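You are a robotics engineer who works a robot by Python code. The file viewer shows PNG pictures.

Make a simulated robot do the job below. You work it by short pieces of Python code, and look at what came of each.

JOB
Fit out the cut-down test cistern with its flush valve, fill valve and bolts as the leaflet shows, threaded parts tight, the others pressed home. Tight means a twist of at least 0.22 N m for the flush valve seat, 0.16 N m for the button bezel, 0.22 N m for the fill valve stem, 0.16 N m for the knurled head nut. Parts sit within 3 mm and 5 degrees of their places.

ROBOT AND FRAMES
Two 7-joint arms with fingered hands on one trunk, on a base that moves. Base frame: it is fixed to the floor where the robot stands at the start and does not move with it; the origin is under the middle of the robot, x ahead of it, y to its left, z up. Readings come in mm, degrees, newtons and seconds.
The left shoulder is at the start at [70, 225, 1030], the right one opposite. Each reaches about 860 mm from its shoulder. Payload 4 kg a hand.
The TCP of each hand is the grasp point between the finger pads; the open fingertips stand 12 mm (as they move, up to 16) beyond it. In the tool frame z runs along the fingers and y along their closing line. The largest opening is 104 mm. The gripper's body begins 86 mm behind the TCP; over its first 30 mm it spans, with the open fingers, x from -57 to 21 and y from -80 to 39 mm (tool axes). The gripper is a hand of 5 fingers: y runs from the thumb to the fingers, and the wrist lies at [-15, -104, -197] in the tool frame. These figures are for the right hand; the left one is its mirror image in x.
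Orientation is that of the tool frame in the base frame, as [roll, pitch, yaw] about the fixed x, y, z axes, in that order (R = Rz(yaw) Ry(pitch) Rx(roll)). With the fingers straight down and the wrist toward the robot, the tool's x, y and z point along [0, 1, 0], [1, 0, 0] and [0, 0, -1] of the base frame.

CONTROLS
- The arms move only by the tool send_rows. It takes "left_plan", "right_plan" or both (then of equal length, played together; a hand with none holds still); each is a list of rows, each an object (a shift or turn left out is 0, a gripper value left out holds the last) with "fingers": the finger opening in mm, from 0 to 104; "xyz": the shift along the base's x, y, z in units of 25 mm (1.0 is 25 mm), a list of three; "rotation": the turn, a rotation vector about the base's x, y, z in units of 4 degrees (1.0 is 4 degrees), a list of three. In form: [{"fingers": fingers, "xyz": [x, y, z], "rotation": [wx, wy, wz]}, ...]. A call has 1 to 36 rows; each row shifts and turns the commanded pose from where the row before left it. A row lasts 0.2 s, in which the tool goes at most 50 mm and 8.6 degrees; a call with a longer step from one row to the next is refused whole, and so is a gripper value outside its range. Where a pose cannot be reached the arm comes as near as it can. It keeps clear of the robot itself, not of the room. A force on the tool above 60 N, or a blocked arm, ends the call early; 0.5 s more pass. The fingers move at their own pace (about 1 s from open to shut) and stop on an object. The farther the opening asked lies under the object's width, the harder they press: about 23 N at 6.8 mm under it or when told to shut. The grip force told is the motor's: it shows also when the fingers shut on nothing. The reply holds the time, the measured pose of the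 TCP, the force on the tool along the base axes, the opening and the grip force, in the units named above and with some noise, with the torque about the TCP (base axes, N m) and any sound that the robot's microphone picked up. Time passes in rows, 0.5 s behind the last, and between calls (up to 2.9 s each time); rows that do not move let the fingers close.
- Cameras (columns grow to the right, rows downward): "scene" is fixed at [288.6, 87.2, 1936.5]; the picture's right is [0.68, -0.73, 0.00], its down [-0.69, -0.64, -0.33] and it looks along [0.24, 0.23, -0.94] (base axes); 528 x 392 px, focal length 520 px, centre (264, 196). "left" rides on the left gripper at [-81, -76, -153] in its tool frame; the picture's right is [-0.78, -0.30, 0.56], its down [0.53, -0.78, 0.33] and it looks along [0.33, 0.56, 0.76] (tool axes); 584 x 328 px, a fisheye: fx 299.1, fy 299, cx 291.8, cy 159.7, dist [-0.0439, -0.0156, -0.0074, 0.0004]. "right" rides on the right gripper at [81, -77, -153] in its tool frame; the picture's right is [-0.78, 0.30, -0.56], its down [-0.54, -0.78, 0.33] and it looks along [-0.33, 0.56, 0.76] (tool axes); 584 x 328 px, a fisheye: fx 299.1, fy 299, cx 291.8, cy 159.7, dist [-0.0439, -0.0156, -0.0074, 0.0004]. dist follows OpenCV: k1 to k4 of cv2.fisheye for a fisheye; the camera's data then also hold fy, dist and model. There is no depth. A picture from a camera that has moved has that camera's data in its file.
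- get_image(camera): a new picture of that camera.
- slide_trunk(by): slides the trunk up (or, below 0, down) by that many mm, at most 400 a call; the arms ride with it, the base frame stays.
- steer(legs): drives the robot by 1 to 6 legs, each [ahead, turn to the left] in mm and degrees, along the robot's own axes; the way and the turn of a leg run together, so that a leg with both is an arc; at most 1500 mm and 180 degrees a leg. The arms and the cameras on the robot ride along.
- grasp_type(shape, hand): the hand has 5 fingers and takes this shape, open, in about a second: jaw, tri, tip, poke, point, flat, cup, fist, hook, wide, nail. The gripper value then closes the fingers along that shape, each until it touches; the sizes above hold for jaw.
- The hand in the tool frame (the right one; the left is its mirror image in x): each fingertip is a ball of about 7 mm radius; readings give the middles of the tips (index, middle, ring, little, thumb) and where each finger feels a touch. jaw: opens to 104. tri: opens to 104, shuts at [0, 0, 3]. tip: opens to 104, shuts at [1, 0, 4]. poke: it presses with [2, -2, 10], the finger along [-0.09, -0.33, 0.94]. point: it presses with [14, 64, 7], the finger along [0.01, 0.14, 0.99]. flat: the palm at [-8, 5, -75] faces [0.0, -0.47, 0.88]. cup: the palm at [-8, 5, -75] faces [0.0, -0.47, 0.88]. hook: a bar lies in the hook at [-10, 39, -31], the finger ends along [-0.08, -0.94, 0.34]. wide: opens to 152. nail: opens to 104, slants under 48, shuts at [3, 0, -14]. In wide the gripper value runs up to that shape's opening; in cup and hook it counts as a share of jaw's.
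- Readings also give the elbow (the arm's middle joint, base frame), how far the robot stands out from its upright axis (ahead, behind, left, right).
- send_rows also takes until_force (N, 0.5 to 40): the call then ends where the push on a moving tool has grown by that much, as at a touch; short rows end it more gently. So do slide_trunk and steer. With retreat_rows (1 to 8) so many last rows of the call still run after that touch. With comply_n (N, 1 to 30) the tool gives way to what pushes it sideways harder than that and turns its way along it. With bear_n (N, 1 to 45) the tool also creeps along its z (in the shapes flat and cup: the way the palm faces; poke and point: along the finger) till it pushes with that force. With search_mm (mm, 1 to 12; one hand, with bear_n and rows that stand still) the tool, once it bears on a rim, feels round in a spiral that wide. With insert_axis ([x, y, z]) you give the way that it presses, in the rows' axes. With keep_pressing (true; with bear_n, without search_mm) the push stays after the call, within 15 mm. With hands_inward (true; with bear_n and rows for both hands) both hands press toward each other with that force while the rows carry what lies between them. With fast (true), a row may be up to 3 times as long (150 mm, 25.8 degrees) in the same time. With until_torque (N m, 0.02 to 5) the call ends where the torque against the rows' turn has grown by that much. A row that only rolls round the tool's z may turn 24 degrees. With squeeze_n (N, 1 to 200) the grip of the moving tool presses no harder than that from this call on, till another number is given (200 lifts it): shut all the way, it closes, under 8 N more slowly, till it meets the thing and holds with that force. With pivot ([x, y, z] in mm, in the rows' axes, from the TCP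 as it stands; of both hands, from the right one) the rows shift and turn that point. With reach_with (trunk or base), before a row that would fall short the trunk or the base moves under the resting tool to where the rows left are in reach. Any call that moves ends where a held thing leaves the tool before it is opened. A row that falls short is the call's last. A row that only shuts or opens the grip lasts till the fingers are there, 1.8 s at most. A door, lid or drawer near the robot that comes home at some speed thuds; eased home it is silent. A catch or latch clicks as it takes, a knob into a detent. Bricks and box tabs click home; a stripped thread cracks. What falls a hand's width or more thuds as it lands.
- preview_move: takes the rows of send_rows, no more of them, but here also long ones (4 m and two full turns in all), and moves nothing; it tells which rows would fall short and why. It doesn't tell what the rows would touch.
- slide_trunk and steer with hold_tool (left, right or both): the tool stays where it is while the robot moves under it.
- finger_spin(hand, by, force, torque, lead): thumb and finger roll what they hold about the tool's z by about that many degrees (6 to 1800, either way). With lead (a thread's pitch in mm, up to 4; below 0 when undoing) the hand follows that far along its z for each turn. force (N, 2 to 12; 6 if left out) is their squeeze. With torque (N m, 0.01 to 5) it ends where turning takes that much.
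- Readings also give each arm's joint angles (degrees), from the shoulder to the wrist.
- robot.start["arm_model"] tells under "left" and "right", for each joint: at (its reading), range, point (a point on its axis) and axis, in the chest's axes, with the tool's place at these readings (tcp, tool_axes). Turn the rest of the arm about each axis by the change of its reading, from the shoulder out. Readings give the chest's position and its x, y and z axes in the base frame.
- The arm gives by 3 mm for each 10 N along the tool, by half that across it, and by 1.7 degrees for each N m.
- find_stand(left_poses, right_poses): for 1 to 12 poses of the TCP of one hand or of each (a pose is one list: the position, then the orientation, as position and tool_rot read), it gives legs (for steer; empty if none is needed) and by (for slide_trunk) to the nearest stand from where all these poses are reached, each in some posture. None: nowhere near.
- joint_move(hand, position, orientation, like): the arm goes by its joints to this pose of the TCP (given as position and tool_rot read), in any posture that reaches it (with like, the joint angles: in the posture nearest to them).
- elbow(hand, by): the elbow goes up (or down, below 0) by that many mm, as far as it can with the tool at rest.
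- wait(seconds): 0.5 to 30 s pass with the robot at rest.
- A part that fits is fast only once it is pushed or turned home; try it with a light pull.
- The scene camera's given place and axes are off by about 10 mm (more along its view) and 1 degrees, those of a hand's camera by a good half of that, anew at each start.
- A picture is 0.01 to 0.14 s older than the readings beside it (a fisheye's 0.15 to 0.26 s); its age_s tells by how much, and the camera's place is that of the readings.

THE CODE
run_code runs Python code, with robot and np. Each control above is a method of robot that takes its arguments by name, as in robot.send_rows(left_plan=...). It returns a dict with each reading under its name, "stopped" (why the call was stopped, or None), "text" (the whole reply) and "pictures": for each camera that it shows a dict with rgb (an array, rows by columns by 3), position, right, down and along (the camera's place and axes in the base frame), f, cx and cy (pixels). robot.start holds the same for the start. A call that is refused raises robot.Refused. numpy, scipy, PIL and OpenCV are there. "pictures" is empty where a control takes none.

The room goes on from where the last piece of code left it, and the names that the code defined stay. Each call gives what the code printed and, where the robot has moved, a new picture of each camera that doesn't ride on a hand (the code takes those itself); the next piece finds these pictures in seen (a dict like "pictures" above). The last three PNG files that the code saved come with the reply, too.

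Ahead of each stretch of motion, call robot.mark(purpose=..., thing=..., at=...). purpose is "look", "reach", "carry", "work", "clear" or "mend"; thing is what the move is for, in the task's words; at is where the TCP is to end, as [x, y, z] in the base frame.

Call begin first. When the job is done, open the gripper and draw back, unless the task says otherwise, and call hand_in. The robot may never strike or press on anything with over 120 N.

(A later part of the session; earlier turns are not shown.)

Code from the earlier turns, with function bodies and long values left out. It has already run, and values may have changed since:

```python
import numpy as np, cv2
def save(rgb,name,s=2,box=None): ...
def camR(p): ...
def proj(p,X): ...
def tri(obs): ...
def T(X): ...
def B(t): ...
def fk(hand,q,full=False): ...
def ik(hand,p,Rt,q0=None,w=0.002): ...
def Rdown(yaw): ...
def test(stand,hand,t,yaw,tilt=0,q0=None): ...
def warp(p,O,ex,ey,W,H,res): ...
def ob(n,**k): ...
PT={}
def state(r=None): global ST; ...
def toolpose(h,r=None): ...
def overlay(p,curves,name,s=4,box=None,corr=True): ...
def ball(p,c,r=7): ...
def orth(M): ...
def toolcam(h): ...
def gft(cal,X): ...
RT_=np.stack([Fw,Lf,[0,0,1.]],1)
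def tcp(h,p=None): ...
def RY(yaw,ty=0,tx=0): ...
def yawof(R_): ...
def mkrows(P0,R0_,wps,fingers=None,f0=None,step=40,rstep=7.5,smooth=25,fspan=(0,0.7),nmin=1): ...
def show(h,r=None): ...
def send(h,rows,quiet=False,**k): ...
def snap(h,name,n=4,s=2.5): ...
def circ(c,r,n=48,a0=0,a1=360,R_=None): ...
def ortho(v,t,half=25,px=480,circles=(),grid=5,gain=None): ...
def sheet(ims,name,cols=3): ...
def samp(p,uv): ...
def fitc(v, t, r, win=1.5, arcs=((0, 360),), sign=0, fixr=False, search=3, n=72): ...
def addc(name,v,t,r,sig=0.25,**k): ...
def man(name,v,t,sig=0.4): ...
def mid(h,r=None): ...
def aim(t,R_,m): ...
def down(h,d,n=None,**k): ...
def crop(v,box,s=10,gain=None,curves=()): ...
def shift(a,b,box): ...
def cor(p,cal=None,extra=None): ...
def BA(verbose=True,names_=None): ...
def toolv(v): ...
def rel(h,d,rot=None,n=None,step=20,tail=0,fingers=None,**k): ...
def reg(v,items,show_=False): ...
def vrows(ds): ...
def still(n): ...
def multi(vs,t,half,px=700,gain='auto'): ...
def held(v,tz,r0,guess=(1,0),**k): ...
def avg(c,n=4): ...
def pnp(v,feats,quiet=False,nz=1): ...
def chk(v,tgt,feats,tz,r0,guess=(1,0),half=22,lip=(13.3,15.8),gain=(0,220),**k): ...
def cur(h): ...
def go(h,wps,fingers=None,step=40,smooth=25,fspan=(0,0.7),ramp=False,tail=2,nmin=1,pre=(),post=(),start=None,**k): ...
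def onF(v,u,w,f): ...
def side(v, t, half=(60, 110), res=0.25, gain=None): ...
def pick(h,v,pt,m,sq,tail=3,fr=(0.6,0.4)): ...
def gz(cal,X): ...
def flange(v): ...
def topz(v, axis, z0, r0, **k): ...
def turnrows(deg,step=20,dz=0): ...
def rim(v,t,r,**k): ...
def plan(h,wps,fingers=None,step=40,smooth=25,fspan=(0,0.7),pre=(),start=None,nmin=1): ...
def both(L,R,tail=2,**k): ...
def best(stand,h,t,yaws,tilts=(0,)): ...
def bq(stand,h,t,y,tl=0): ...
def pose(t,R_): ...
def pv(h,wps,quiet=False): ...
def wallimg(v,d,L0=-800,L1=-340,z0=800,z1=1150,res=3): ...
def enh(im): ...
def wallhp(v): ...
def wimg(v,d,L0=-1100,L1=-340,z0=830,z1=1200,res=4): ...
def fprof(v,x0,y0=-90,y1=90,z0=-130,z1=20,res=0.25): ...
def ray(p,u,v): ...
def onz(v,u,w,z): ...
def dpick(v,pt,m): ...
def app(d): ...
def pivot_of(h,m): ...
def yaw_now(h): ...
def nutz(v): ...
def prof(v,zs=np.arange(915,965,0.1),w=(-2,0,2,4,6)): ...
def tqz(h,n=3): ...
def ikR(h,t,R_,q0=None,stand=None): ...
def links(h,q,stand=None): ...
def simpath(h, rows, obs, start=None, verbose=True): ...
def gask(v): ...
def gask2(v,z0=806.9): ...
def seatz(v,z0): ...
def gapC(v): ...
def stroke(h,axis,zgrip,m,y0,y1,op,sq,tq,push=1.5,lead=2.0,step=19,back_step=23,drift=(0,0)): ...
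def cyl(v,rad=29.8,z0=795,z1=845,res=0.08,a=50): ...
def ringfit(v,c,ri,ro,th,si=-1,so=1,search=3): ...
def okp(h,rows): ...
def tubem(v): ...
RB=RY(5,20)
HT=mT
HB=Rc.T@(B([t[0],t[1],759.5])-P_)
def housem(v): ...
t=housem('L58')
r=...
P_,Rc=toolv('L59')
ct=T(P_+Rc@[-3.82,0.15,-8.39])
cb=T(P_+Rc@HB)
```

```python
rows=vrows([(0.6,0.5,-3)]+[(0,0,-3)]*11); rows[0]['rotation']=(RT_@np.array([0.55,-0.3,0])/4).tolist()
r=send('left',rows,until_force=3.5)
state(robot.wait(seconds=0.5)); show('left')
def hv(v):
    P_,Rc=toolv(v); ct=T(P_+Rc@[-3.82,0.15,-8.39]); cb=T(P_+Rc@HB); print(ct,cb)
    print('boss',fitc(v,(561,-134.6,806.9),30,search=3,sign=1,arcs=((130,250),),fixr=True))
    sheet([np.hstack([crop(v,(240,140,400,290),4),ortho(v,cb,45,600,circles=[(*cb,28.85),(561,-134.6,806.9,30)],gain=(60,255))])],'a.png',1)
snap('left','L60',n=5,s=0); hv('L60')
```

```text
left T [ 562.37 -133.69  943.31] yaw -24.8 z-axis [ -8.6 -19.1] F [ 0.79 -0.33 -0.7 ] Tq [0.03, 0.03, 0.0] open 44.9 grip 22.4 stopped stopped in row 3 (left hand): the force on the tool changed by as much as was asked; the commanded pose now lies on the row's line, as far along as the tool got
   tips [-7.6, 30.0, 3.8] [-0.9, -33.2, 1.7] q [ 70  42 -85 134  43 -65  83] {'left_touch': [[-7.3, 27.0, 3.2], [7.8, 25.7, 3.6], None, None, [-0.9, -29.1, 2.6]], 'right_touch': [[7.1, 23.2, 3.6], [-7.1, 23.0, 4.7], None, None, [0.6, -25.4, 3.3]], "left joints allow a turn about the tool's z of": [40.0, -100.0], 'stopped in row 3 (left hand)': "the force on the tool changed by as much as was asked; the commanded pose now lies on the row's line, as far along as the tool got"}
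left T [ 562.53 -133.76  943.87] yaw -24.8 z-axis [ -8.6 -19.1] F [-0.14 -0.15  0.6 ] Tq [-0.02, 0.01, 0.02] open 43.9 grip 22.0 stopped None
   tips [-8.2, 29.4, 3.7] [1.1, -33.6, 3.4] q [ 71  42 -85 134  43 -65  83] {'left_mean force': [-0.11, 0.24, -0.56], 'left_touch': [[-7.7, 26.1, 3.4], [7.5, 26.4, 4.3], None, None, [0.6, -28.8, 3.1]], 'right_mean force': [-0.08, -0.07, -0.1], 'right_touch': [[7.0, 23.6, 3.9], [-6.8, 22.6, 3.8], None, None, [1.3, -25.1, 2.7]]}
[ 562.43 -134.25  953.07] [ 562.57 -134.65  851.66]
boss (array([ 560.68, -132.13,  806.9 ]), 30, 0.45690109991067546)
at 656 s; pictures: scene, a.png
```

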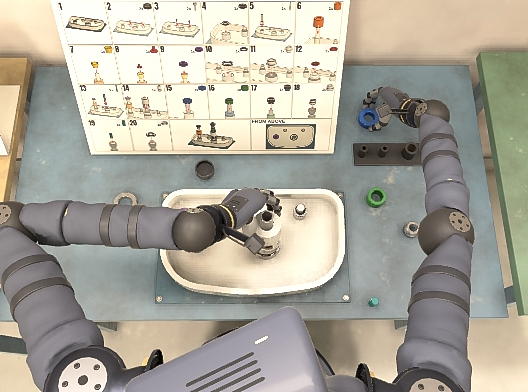

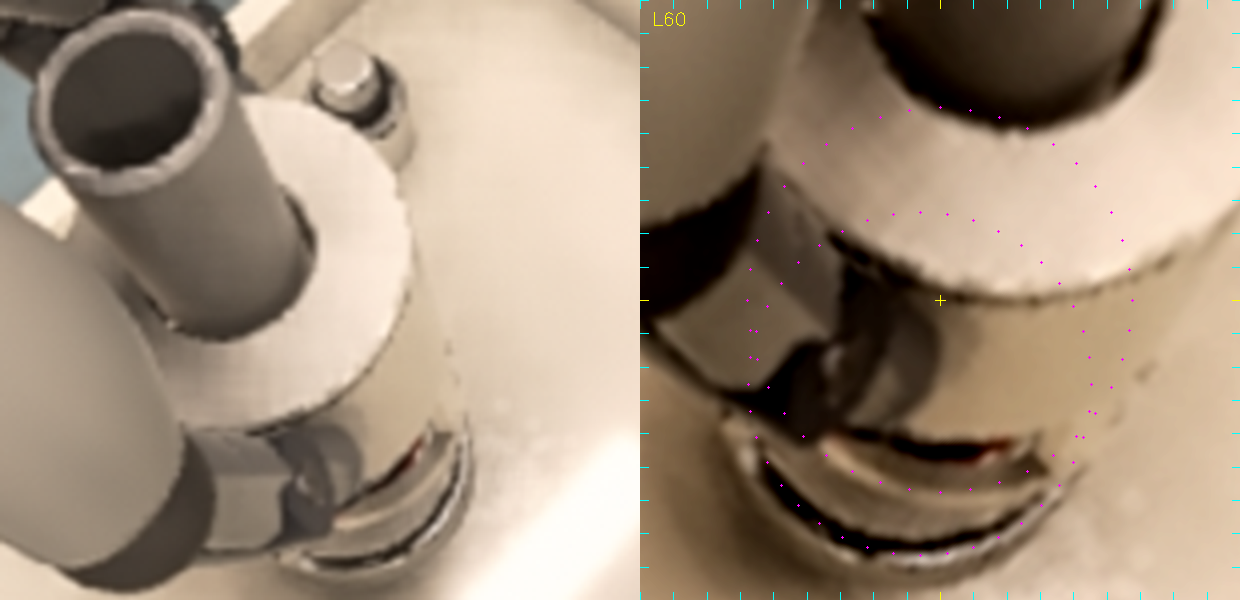

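```python
snap('scene','S8',n=8,s=0)
P_,Rc=toolv('L60')
t,r_,e=fitc('L60',(561.6,-134.8,1004.5),9.8,search=4,sign=1); print('tube top',t,r_,e,Rc.T@(B(t)-P_))
print(topz('L60',(562.4,-134.3),1004.5,9.8,search=4,sign=1))
P2,R2=toolv('L59'); t,r_,e=fitc('L59',(560.9,-136.5,1004.5),9.8,search=4,sign=1); print('tube top',t,r_,e,R2.T@(B(t)-P2))
sheet([np.hstack([crop('L60',(170,60,370,260),4),crop('S8',(225,175,305,275),8)])],'a.png',1)
```

```text
tube top [ 562.97 -133.65 1004.5 ] 9.786229845902582 0.24340984820341796 [-21.92   0.6  -56.53]
L60 rim z 1005.1 r 9.74 side miss [0.18 0.75] rms 0.24
1005.0814742154473
tube top [ 562.47 -136.02 1004.5 ] 9.81574157257564 0.11962863372721966 [-21.64   1.43 -55.13]
at 656 s; pictures: a.png
```

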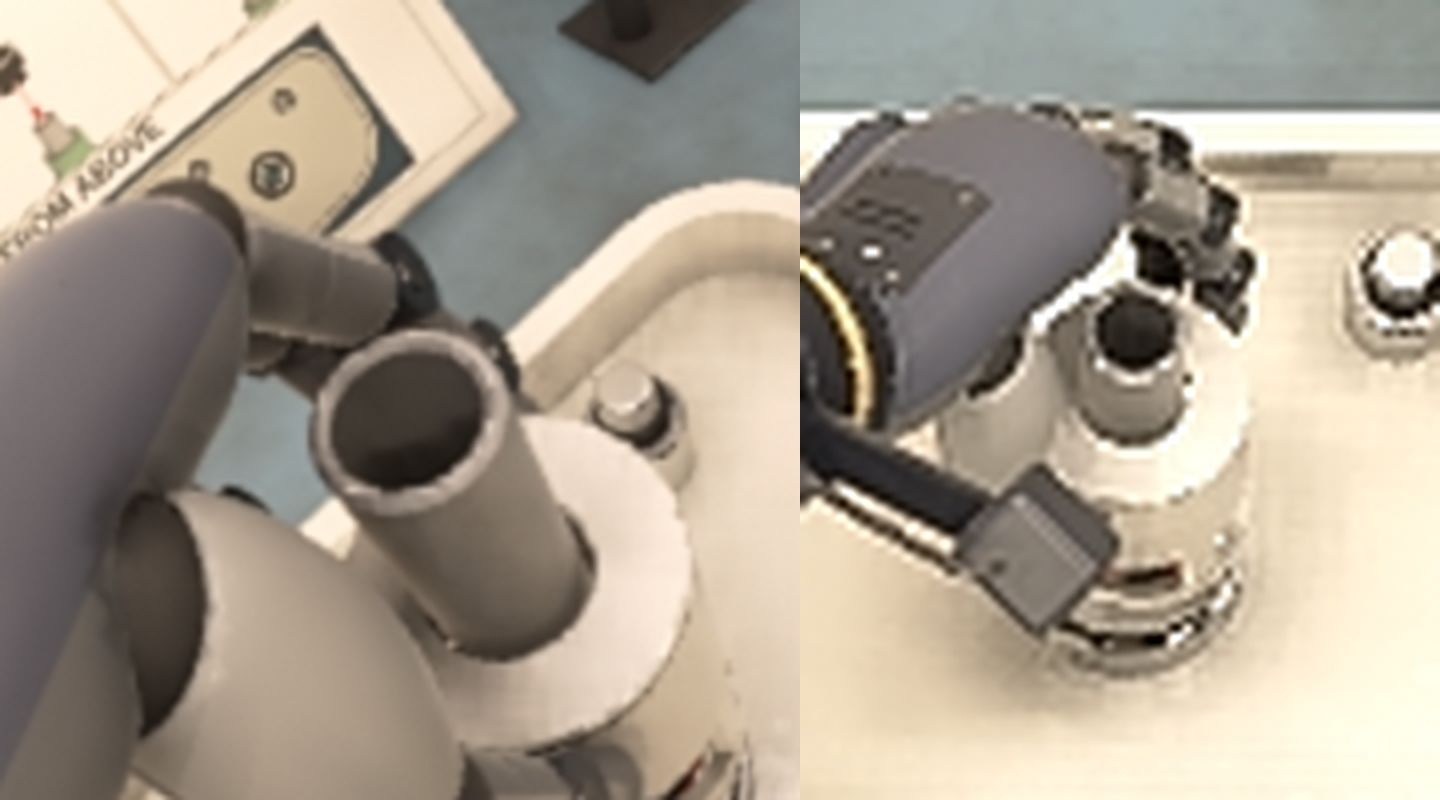

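```python
ims=[]
for v in ('S8','L59','L60'):
    cb=np.array([561.5,-134.6,851.6 if v!='L59' else 853.1])
    ims.append(ortho(v,cb,40,560,circles=[(*cb,28.85),(561.5,-134.6,814.6,29.6)],gain=(40,255)))
sheet(ims,'a.png',3)
for v in ('S8','L59','L60'):
    print(v,'flange',fitc(v,(561.5,-134.6,814.6),29.6,search=3,sign=-1,arcs=((140,235),),fixr=True,win=2))
```

```text
S8 flange (array([ 561.32, -134.78,  814.6 ]), 29.6, 0.37269391661507867)
L59 flange (array([ 561.17, -135.71,  814.6 ]), 29.6, 0.12349598222981391)
L60 flange (array([ 562.12, -133.36,  814.6 ]), 29.6, 0.1443646015402295)
at 656 s; pictures: a.png
```

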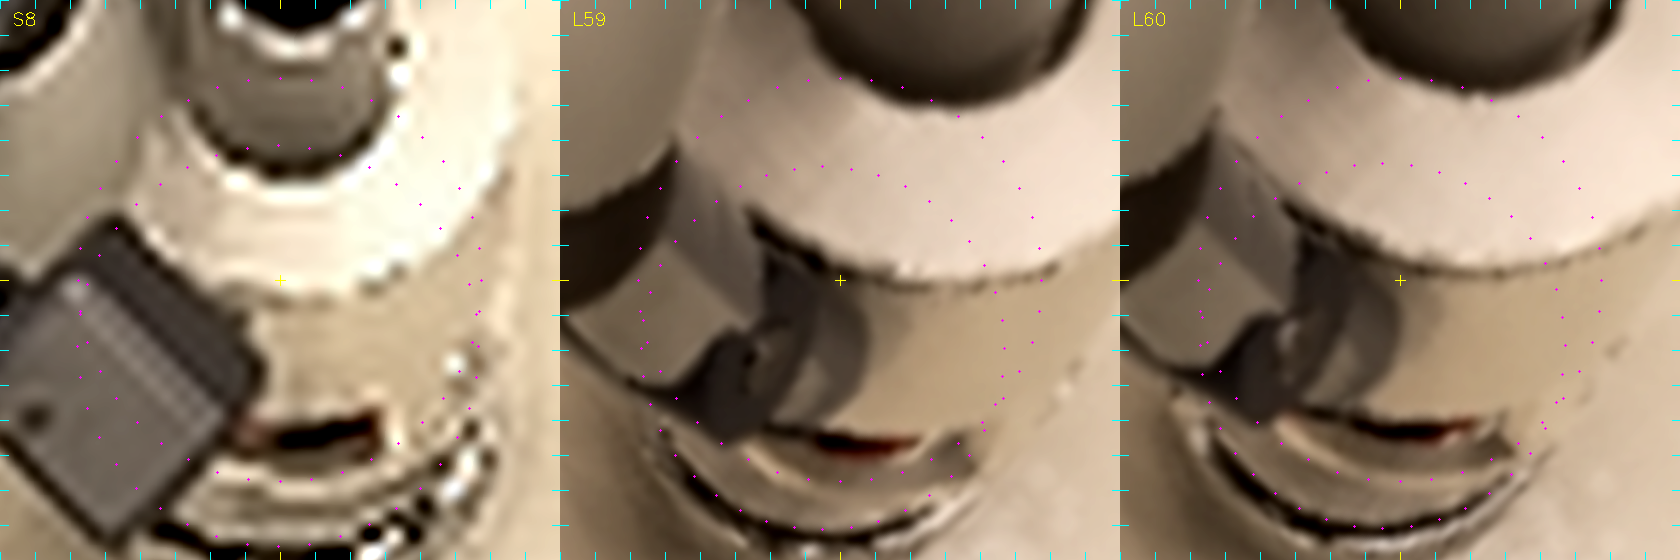

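```python
r=send('left',vrows([(0.4,0.4,-2)]+[(0,0,-3)]*10),until_force=4.5)
state(robot.wait(seconds=0.5)); show('left')
snap('left','L61',n=5,s=0); hv('L61')
```

```text
left T [ 563.16 -133.51  915.09] yaw -24.8 z-axis [ -8.5 -19.1] F [ 1.63  2.45 -0.7 ] Tq [0.04, -0.03, -0.01] open 43.9 grip 22.1 stopped stopped in row 11 (left hand): the force on the tool changed by as much as was asked; the commanded pose now lies on the row's line, as far along as the tool got
   tips [-8.2, 29.4, 3.7] [-0.5, -34.1, 2.6] q [ 66  42 -87 133  38 -63  83] {'left_touch': [[-8.3, 26.7, 2.4], [7.7, 26.3, 4.2], None, None, [0.5, -28.9, 3.3]], 'right_touch': [[7.7, 24.0, 3.8], [-7.4, 23.0, 4.0], None, None, [1.6, -24.1, 3.1]], "left joints allow a turn about the tool's z of": [40.0, -100.0], 'heard': 'snap', 'stopped in row 11 (left hand)': "the force on the tool changed by as much as was asked; the commanded pose now lies on the row's line, as far along as the tool got"}
left T [ 563.14 -133.52  915.08] yaw -24.8 z-axis [ -8.5 -19.1] F [1.57 2.1  0.3 ] Tq [-0.01, -0.05, 0.0] open 43.9 grip 22.3 stopped None
   tips [-8.2, 29.4, 3.7] [-0.5, -34.1, 2.6] q [ 66  42 -87 133  38 -63  83] {'left_mean force': [-0.14, 2.55, 0.56], 'left_touch': [[-7.8, 25.6, 2.8], [8.6, 26.7, 3.5], None, None, [-0.9, -28.4, 3.5]], 'right_mean force': [0.14, 0.29, 0.17], 'right_touch': [[6.6, 23.9, 4.0], [-7.7, 22.7, 4.2], None, None, [1.5, -25.3, 3.3]]}
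[ 563.02 -134.    924.29] [ 563.31 -134.42  822.88]
boss (array([ 560.89, -135.35,  806.9 ]), 30, 0.19376157664495894)
at 660 s; pictures: scene, a.png
```

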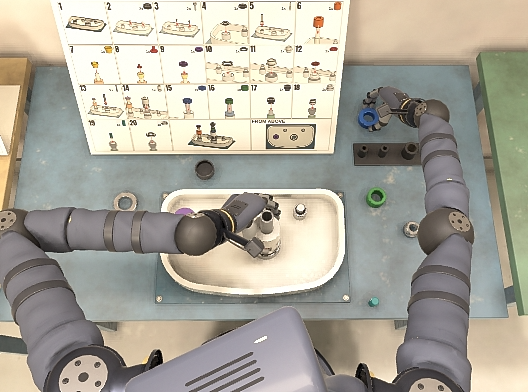

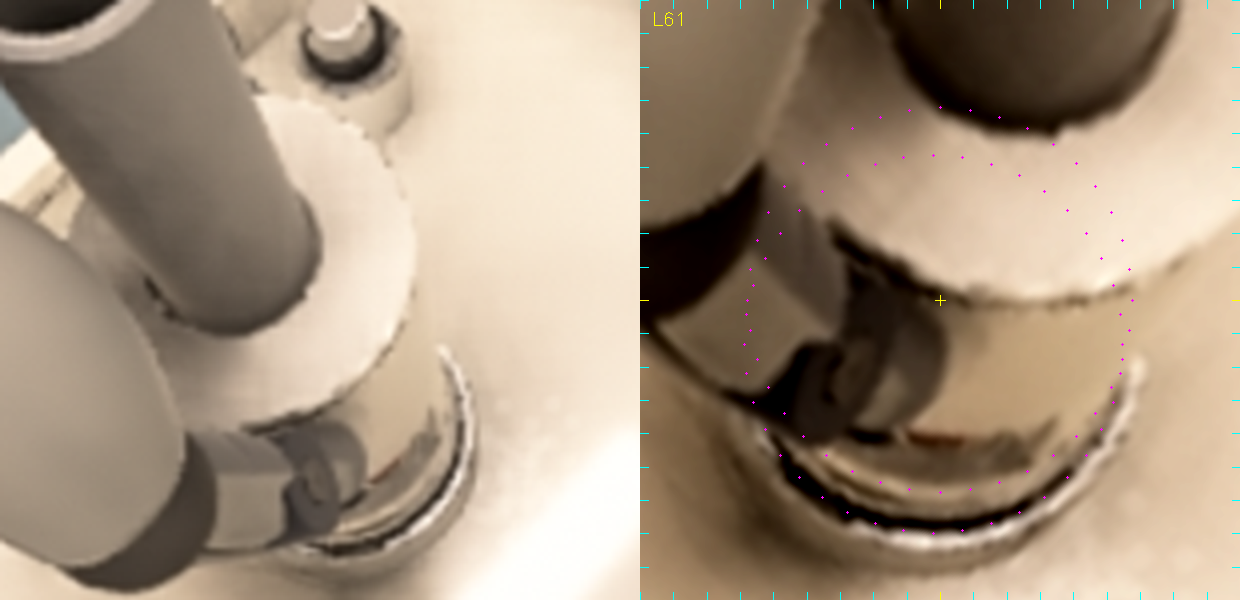

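```python
robot.mark(purpose='work',thing='flush valve housing',at=list(B([562.6,-133,913])))
r=send('left',vrows([(-0.4,0.7,-1.5)]+[(0,0,-1.5)]*5),until_force=12)
z1=T(cur('left')[0])[2]
r=send('left',vrows([(0,0,1.5)]*7),until_force=7)
state(robot.wait(seconds=0.5)); show('left')
snap('left','L62',n=5,s=0); hv('L62')
```

```text
left T [ 564.42 -132.87  913.24] yaw -25.0 z-axis [ -8.2 -19.3] F [2.17 0.7  2.7 ] Tq [0.06, 0.0, 0.0] open 44.0 grip 22.1 stopped stopped in row 6 (left hand): the force on the tool changed by as much as was asked; the commanded pose now lies on the row's line, as far along as the tool got
   tips [-8.2, 29.4, 3.7] [-0.9, -33.0, 3.4] q [ 66  43 -86 133  37 -62  82] {'left_touch': [[-8.7, 27.4, 4.3], [7.8, 25.4, 4.6], None, None, [-1.8, -29.0, 2.6]], 'right_touch': [[6.4, 24.2, 4.5], [-7.3, 22.3, 4.3], None, None, [0.9, -25.2, 3.3]], "left joints allow a turn about the tool's z of": [40.0, -100.0], 'stopped in row 6 (left hand)': "the force on the tool changed by as much as was asked; the commanded pose now lies on the row's line, as far along as the tool got"}
left T [ 564.16 -134.19  914.15] yaw -24.9 z-axis [ -8.7 -18.8] F [ 2.56 -0.35 -1.5 ] Tq [-0.03, -0.09, 0.05] open 43.9 grip 22.1 stopped stopped in row 5 (left hand): the force on the tool changed by as much as was asked; the commanded pose now lies on the row's line, as far along as the tool got
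   tips [-8.2, 29.4, 3.7] [0.1, -33.5, 2.9] q [ 66  42 -86 133  38 -63  82] {'left_touch': [[-7.4, 27.4, 4.4], [7.8, 27.1, 4.1], None, None, [0.4, -30.0, 3.1]], 'right_touch': [[8.8, 24.0, 4.0], [-8.0, 23.0, 4.7], None, None, [0.8, -24.5, 3.4]], "left joints allow a turn about the tool's z of": [40.0, -100.0], 'stopped in row 5 (left hand)': "the force on the tool changed by as much as was asked; the commanded pose now lies on the row's line, as far along as the tool got"}
left T [ 564.22 -134.26  914.14] yaw -24.9 z-axis [ -8.7 -18.8] F [ 1.91 -0.16 -2.  ] Tq [0.03, -0.13, 0.04] open 43.9 grip 22.3 stopped None
   tips [-8.2, 29.4, 3.7] [0.1, -33.5, 2.9] q [ 66  42 -86 133  38 -63  82] {'left_mean force': [1.61, 1.47, -1.37], 'left_touch': [[-8.0, 26.4, 3.8], [8.0, 27.2, 3.9], None, None, [0.1, -29.3, 3.5]], 'right_mean force': [0.27, 0.01, 0.29], 'right_touch': [[9.2, 23.9, 4.2], [-7.8, 22.7, 4.0], None, None, [0.6, -24.7, 2.4]]}
[ 564.13 -134.8   923.35] [ 564.08 -134.65  821.93]
boss (array([ 561.7, -135.6,  806.9]), 30, 0.2182317777666517)
at 663 s; pictures: scene, a.png
```

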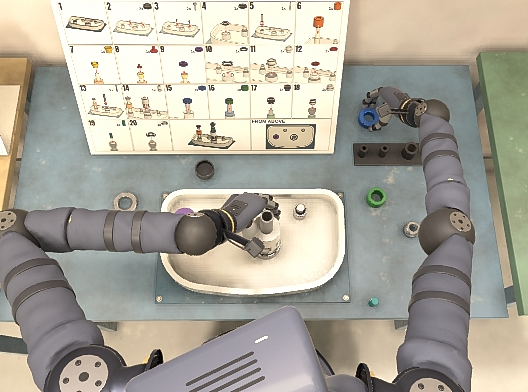

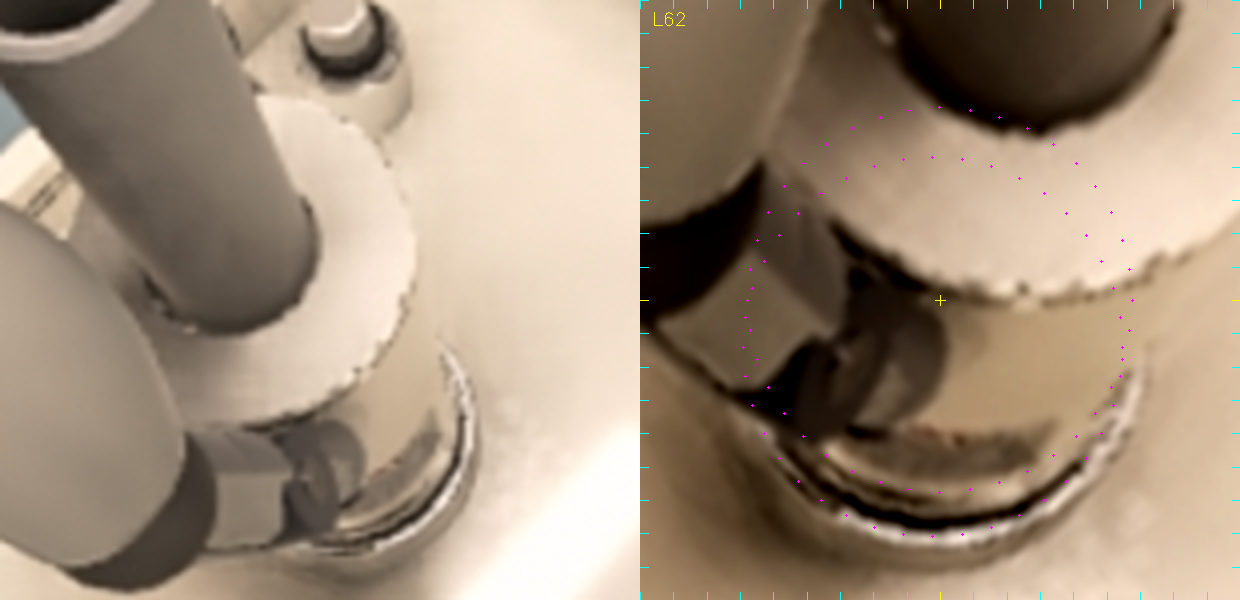

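```python
P_,Rc=toolv('R123'); o=ringfit('R123',(893.5,-397,776.8),14.1,25.2,17,0,0,3); cB=o.mean(0); cB[2]=776.8
mB=Rc.T@(B(cB)-P_); print('blue top in tool',mB)
OB=[('valve',566,25.6,26,985),('tube',561.7,-134.6,13,1005),('house',561.7,-134.6,29,923)]
RB2=RY(25,20); tB=aim((562,-134.6,1040),RB2,mB)
P0,R0_=cur('left')
L=plan('left',[((566,-126,975),RY(-25,-22)),((590,-90,1045),RY(-32,-18)),((690,0,1030),RY(-62,-5)),((742,14,920),-75),((746.5,12.5,828),-75)],fingers=62,smooth=40,pre=[{'fingers':76},{'xyz':[0,0,0]}],fspan=(0.5,0.8),step=36)
R=plan('right',[((892,-397,840),RB),((790,-370,940),RY(10,20)),((625,-205,1045),RY(22,20)),(tB,RB2)],smooth=45,step=34,pre=still(4))
simpath('left',L[6:],OB,start=(P0+25*np.sum([r_.get('xyz',[0,0,0]) for r_ in L[:6]],0),RY(-28,-20))); print(len(L),len(R))
simpath('left',L+vrows([(0,0,-40)]),OB[:1])
if okp('left',L) and okp('right',R):
    robot.mark(purpose='carry',thing='blue ring',at=list(B(tB)))
    r=both(L,R,tail=3)
    snap('left','L63',n=6); snap('right','R124',n=6)
```

```text
in near top [ 894.96 -395.67  776.8 ] r 15.40 rms 0.12 fixed r: [ 893.52 -395.35  776.8 ]
out far top [ 894.43 -395.69  776.8 ] r 25.32 rms 0.36 fixed r: [ 894.59 -395.74  776.8 ]
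in far bot [ 894.07 -395.42  759.8 ] r 14.09 rms 0.17 fixed r: [ 894.06 -395.39  759.8 ]
out near bot [ 893.05 -394.47  759.8 ] r 24.65 rms 0.40 fixed r: [ 893.69 -394.67  759.8 ]
blue top in tool [ 2.77 -0.91 -0.23]
{('valve', 'cam'): 38, ('ik', 'err'): 0}
18 22
{('valve', 'cam'): 38, ('valve', 'body'): 36, ('ik', 'err'): 0}
left ok end mid tips [744.81  14.79 824.5 ]
right ok end mid tips [ 561.74 -135.87 1035.75]
left T [ 677.42  -10.37 1029.63] yaw -59.1 z-axis [-5.4 -3.5] F [ 0.08 -0.35  0.4 ] Tq [0.04, -0.01, 0.03] open 63.5 grip 3.3 stopped stopped in row 13 (right hand): the held thing left the tool; the commanded pose is now the measured one
   tips [-9.0, 39.0, 3.4] [0.7, -39.1, 3.3] q [ 82  54 -74 109  95 -64   0] {"left joints allow a turn about the tool's z of": [160.0, -190.0], "right joints allow a turn about the tool's z of": [140.0, -80.0], 'heard': 'thud', 'stopped in row 13 (right hand)': 'the held thing left the tool; the commanded pose is now the measured one'}
right T [ 789.99 -366.26  935.37] yaw 9.6 z-axis [-3. 19.] F [ 0.62  0.51 -0.5 ] Tq [0.01, 0.01, 0.03] open 21.8 grip 0.1 stopped stopped in row 13 (right hand): the held thing left the tool; the commanded pose is now the measured one
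   tips [8.4, 16.8, 3.9] [0.4, -17.2, 2.8] q [ 79  51 -86  86  86 -44  26] {"left joints allow a turn about the tool's z of": [160.0, -190.0], "right joints allow a turn about the tool's z of": [140.0, -80.0], 'heard': 'thud', 'stopped in row 13 (right hand)': 'the held thing left the tool; the commanded pose is now the measured one'}
at 668 s; pictures: scene, left.png, right.png
```

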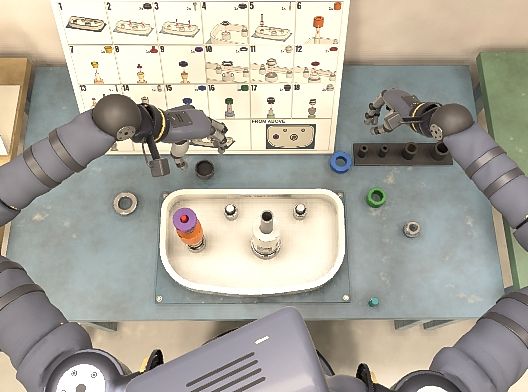

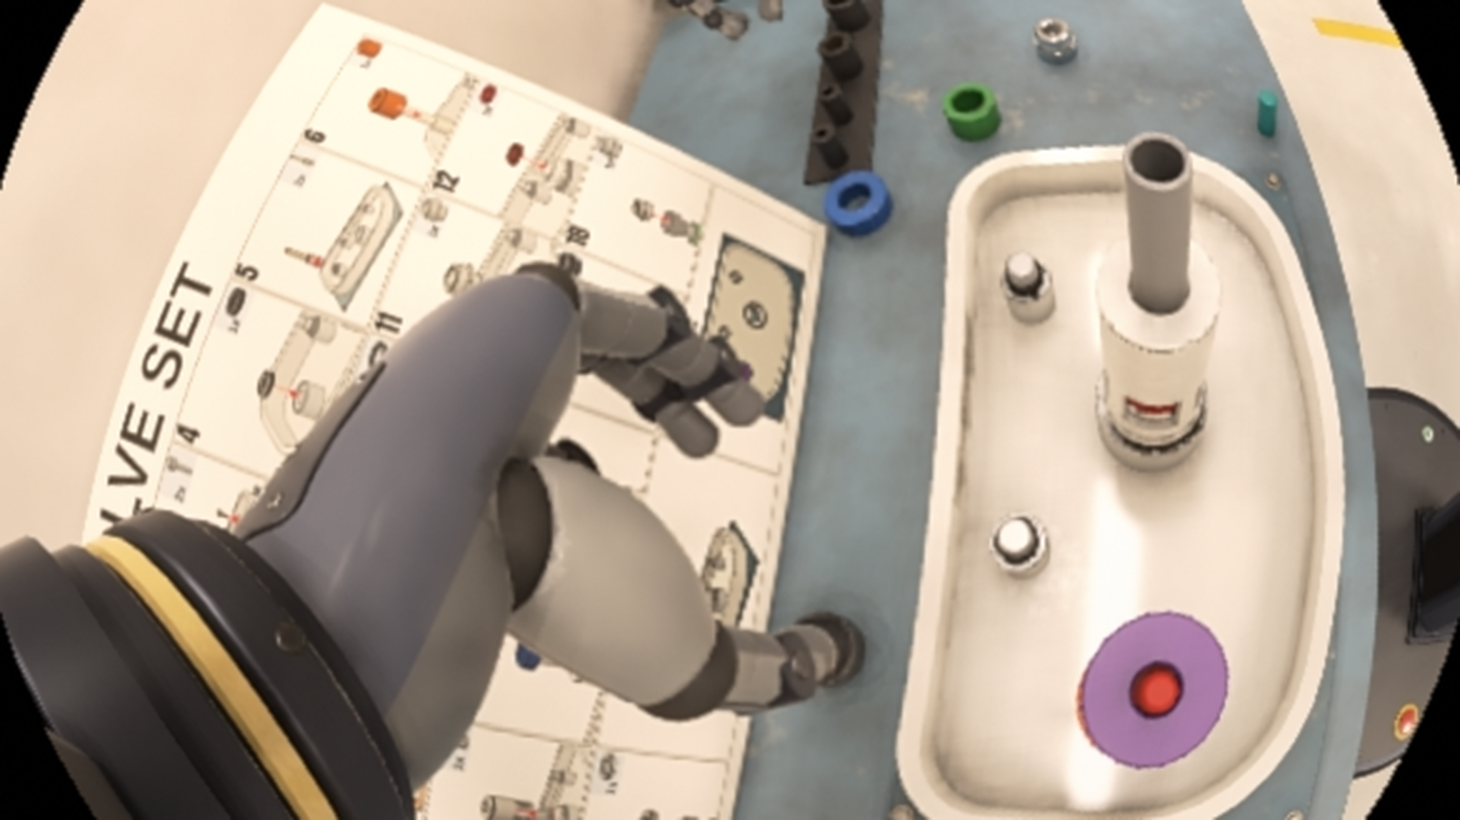

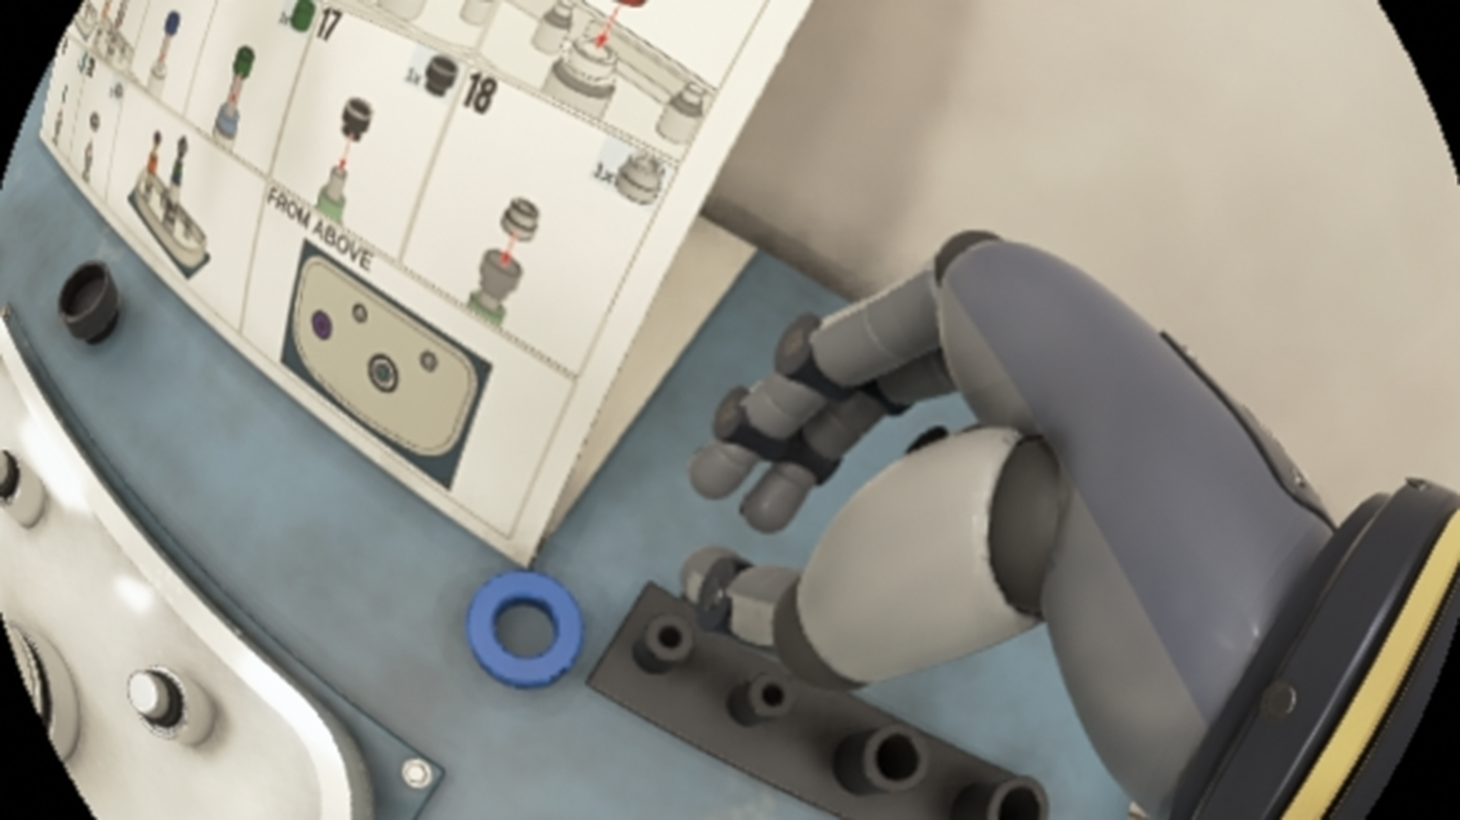

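```python
state(robot.wait(seconds=0.5))
snap('right','R125',n=8,s=0); snap('scene','S9',n=6,s=0); snap('left','L64',n=6,s=0)
c=onz('R125',210,252,776.8); print(c)
o=ringfit('R125',c,14.1,25.2,17,0,0,4); cB=o.mean(0); cB[2]=776.8; print(cB)
a=ortho('R125',(cB[0],cB[1],760),80,640,circles=[(*cB,25.2)],grid=10); b=ortho('R125',cB,32,640); c_=ortho('R122',(892.8,-397.7,776.8),32,640)
sheet([a,b,c_],'a.png',3)
sheet([side('L64',(cB[0],cB[1],768),(35,30),0.12),side('L52',(892.8,-397.7,768),(35,30),0.12),side('R77',(892.8,-397.7,768),(35,30),0.12)],'b.png',3)
```

```text
[ 770.73 -321.35  776.8 ]
in near top [ 771.89 -320.25  776.8 ] r 15.05 rms 0.17 fixed r: [ 770.86 -320.78  776.8 ]
out far top [ 772.14 -319.7   776.8 ] r 24.39 rms 0.28 fixed r: [ 771.17 -320.08  776.8 ]
in far bot [ 772.99 -319.62  759.8 ] r 16.76 rms 0.60 fixed r: [ 775.55 -318.23  759.8 ]
out near bot [ 772.22 -319.65  759.8 ] r 23.98 rms 0.58 fixed r: [ 773.55 -318.91  759.8 ]
[ 772.78 -319.5   776.8 ]
at 668 s; pictures: scene, a.png, b.png
```

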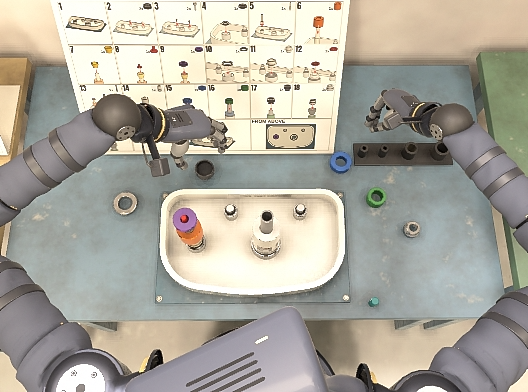

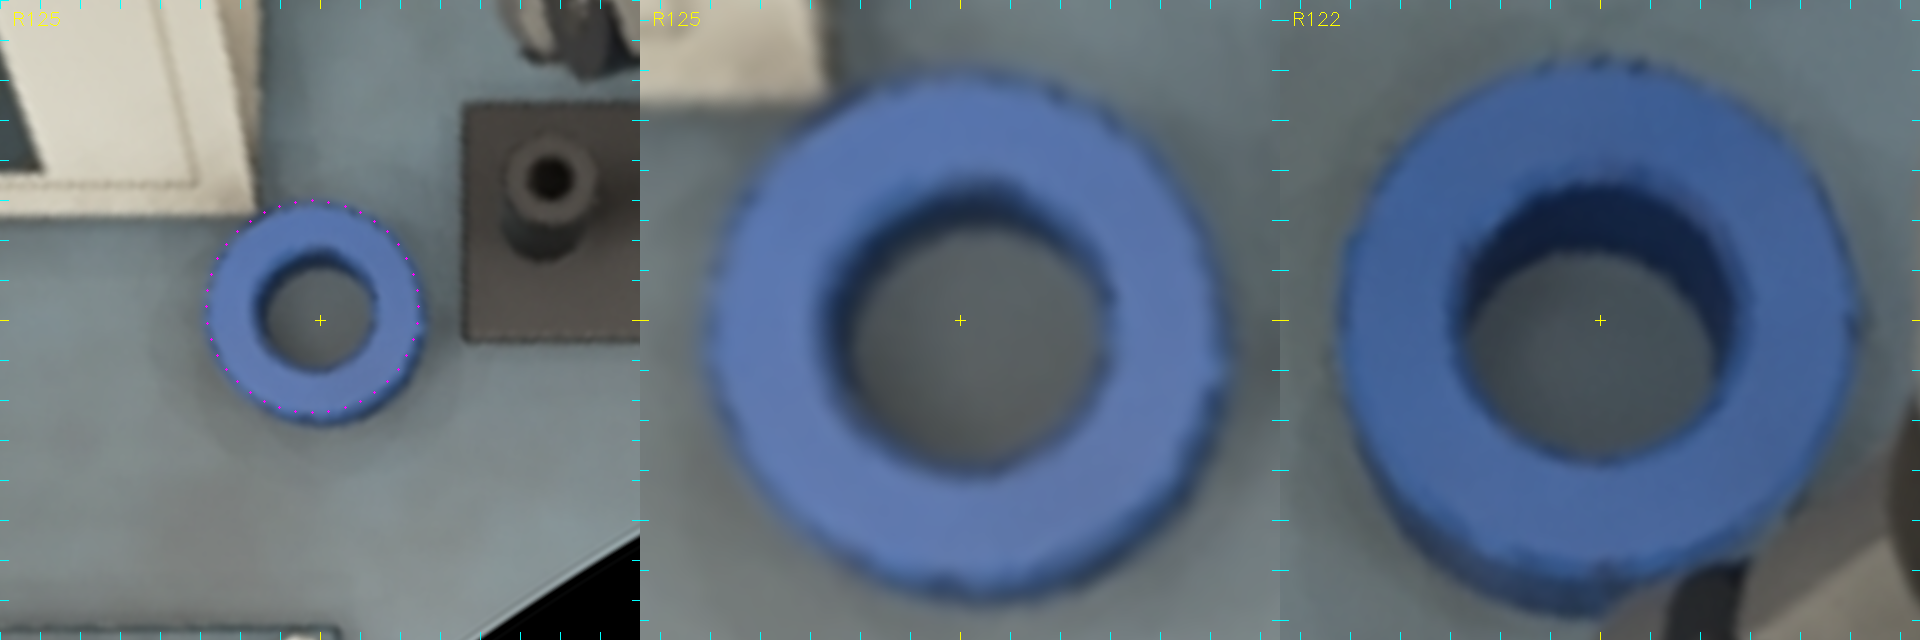

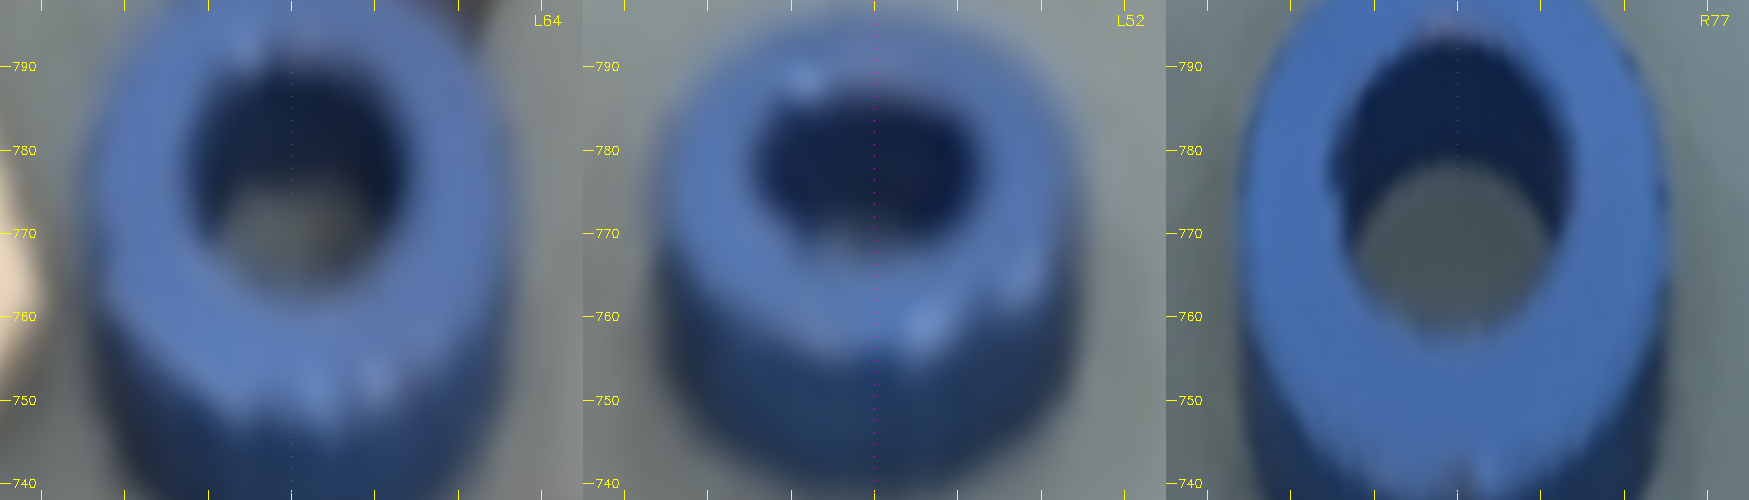

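```python
cB=np.array([771.8,-320.0,776.8]); RB=RY(-18,15); hb=aim((cB[0],cB[1],803),RB,(0,-1.2,3.6))
robot.mark(purpose='mend',thing='blue ring',at=list(B(hb)))
R=plan('right',[((hb[0]+2,hb[1]-6,860),RB),(hb,RB)],fingers=64,smooth=25,step=30,fspan=(0,0.5))
L=plan('left',[((742,14,920),-75),((746.5,12.5,828),-75)],fingers=62,smooth=40,step=32)
simpath('left',L+vrows([(0,0,-40)]),OB[:1])
if okp('left',L) and okp('right',R):
    r=both(L,R,tail=3)
    snap('left','L65',n=6); snap('right','R126',n=6)
```

```text
{('valve', 'cam'): 38, ('ik', 'err'): 0}
left ok end mid tips [747.73  11.69 824.  ]
right ok end mid tips [ 770.96 -319.6   804.25]
left T [747.08  11.85 828.04] yaw -74.7 z-axis [ 0.1 -0.4] F [-0.49 -0.23 -0.3 ] Tq [-0.01, 0.01, -0.02] open 62.1 grip 0.1 stopped None
   tips [-8.8, 38.2, 3.5] [-0.2, -37.9, 2.7] q [ 63  44 -78  82  97 -51 -44] {'left_mean force': [0.4, 0.13, 0.04], 'right_mean force': [0.13, -0.14, -0.18], "left joints allow a turn about the tool's z of": [130.0, -200.0], "right joints allow a turn about the tool's z of": [130.0, -40.0]}
right T [ 770.13 -320.38  807.34] yaw -17.7 z-axis [ 4.8 14.2] F [ 0.22 -0.35  0.  ] Tq [-0.01, -0.04, 0.01] open 64.1 grip 0.1 stopped None
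   tips [8.4, 39.2, 3.9] [0.0, -39.7, 2.2] q [ 66  42 -91  93  34 -52  90] {'left_mean force': [0.4, 0.13, 0.04], 'right_mean force': [0.13, -0.14, -0.18], "left joints allow a turn about the tool's z of": [130.0, -200.0], "right joints allow a turn about the tool's z of": [130.0, -40.0]}
at 671 s; pictures: scene, left.png, right.png
```

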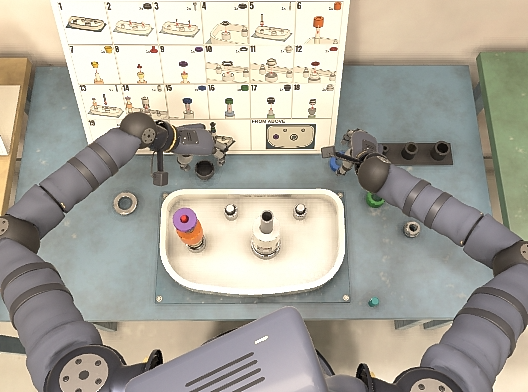

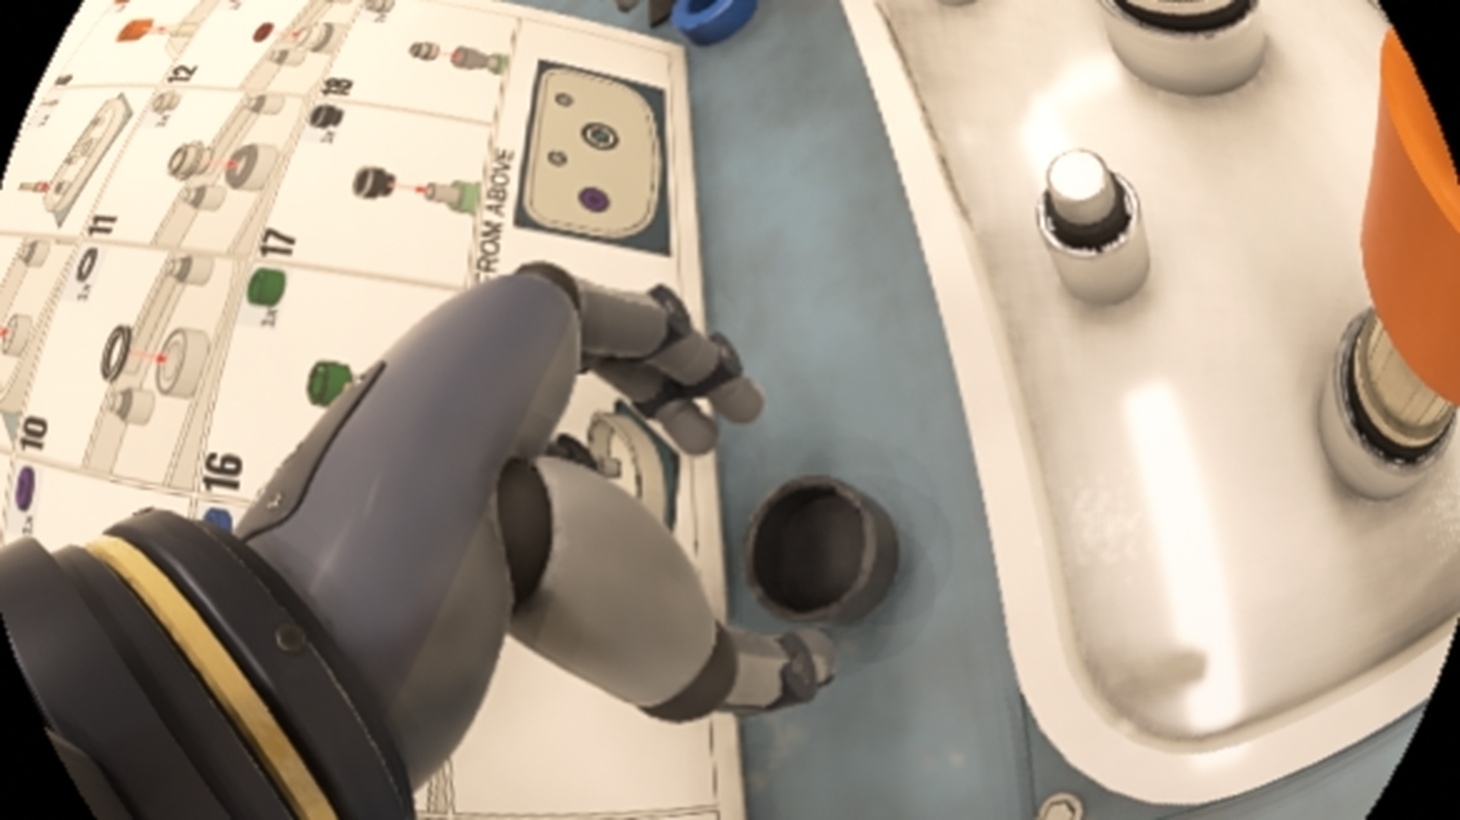

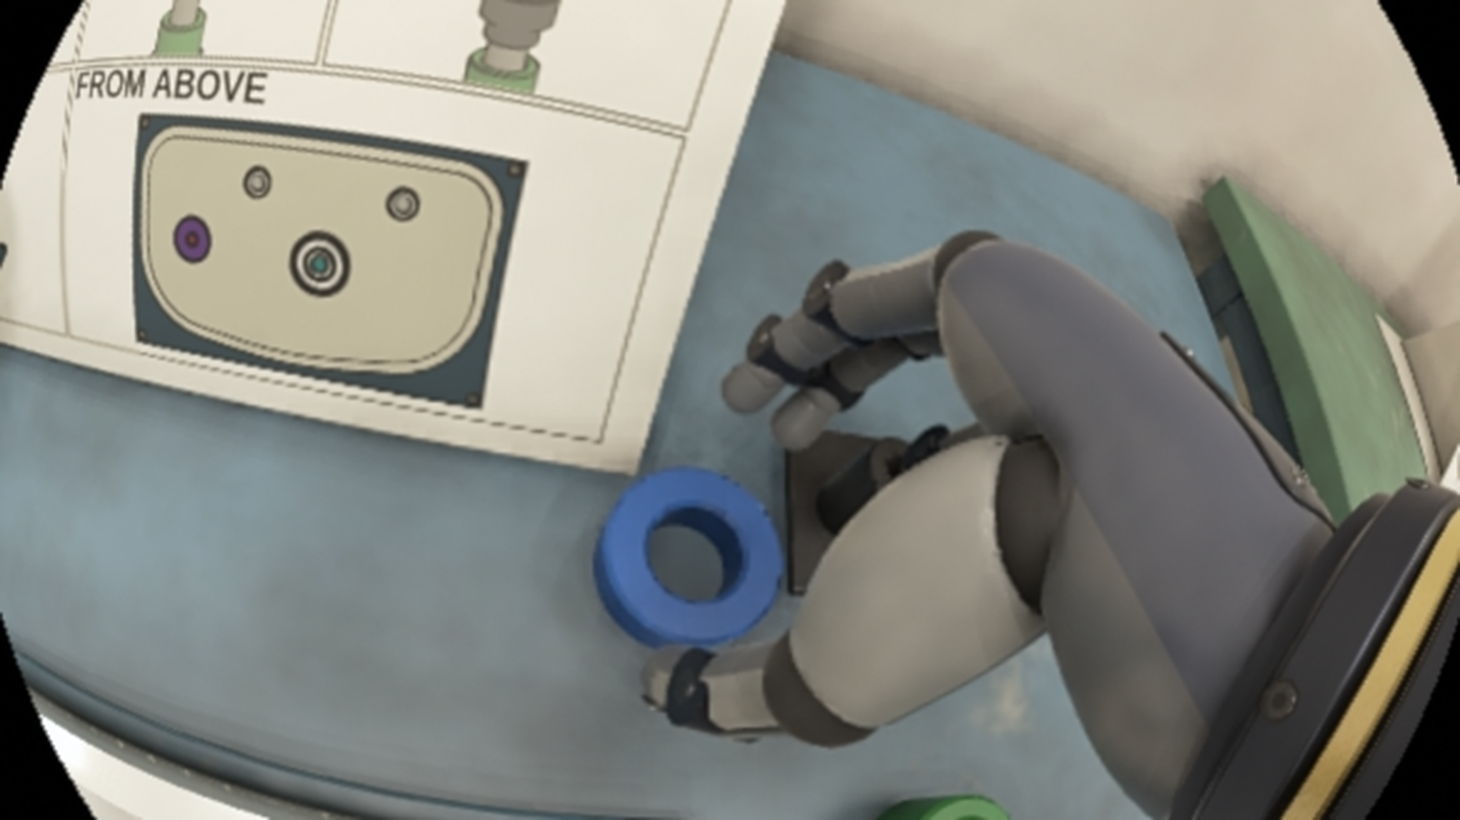

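```python
import inspect
print(cur('right')); print(cur('left'))
```

```text
(array([780.64, 296.93, 807.07]), array([[-0.42,  0.9 , -0.11],
       [ 0.87,  0.43,  0.24],
       [ 0.26,  0.  , -0.97]]))
(array([534.93, 521.86, 827.82]), array([[ 0.52,  0.85,  0.01],
       [ 0.85, -0.52, -0.  ],
       [-0.  ,  0.01, -1.  ]]))
at 671 s; pictures: none, as the robot has not moved
```

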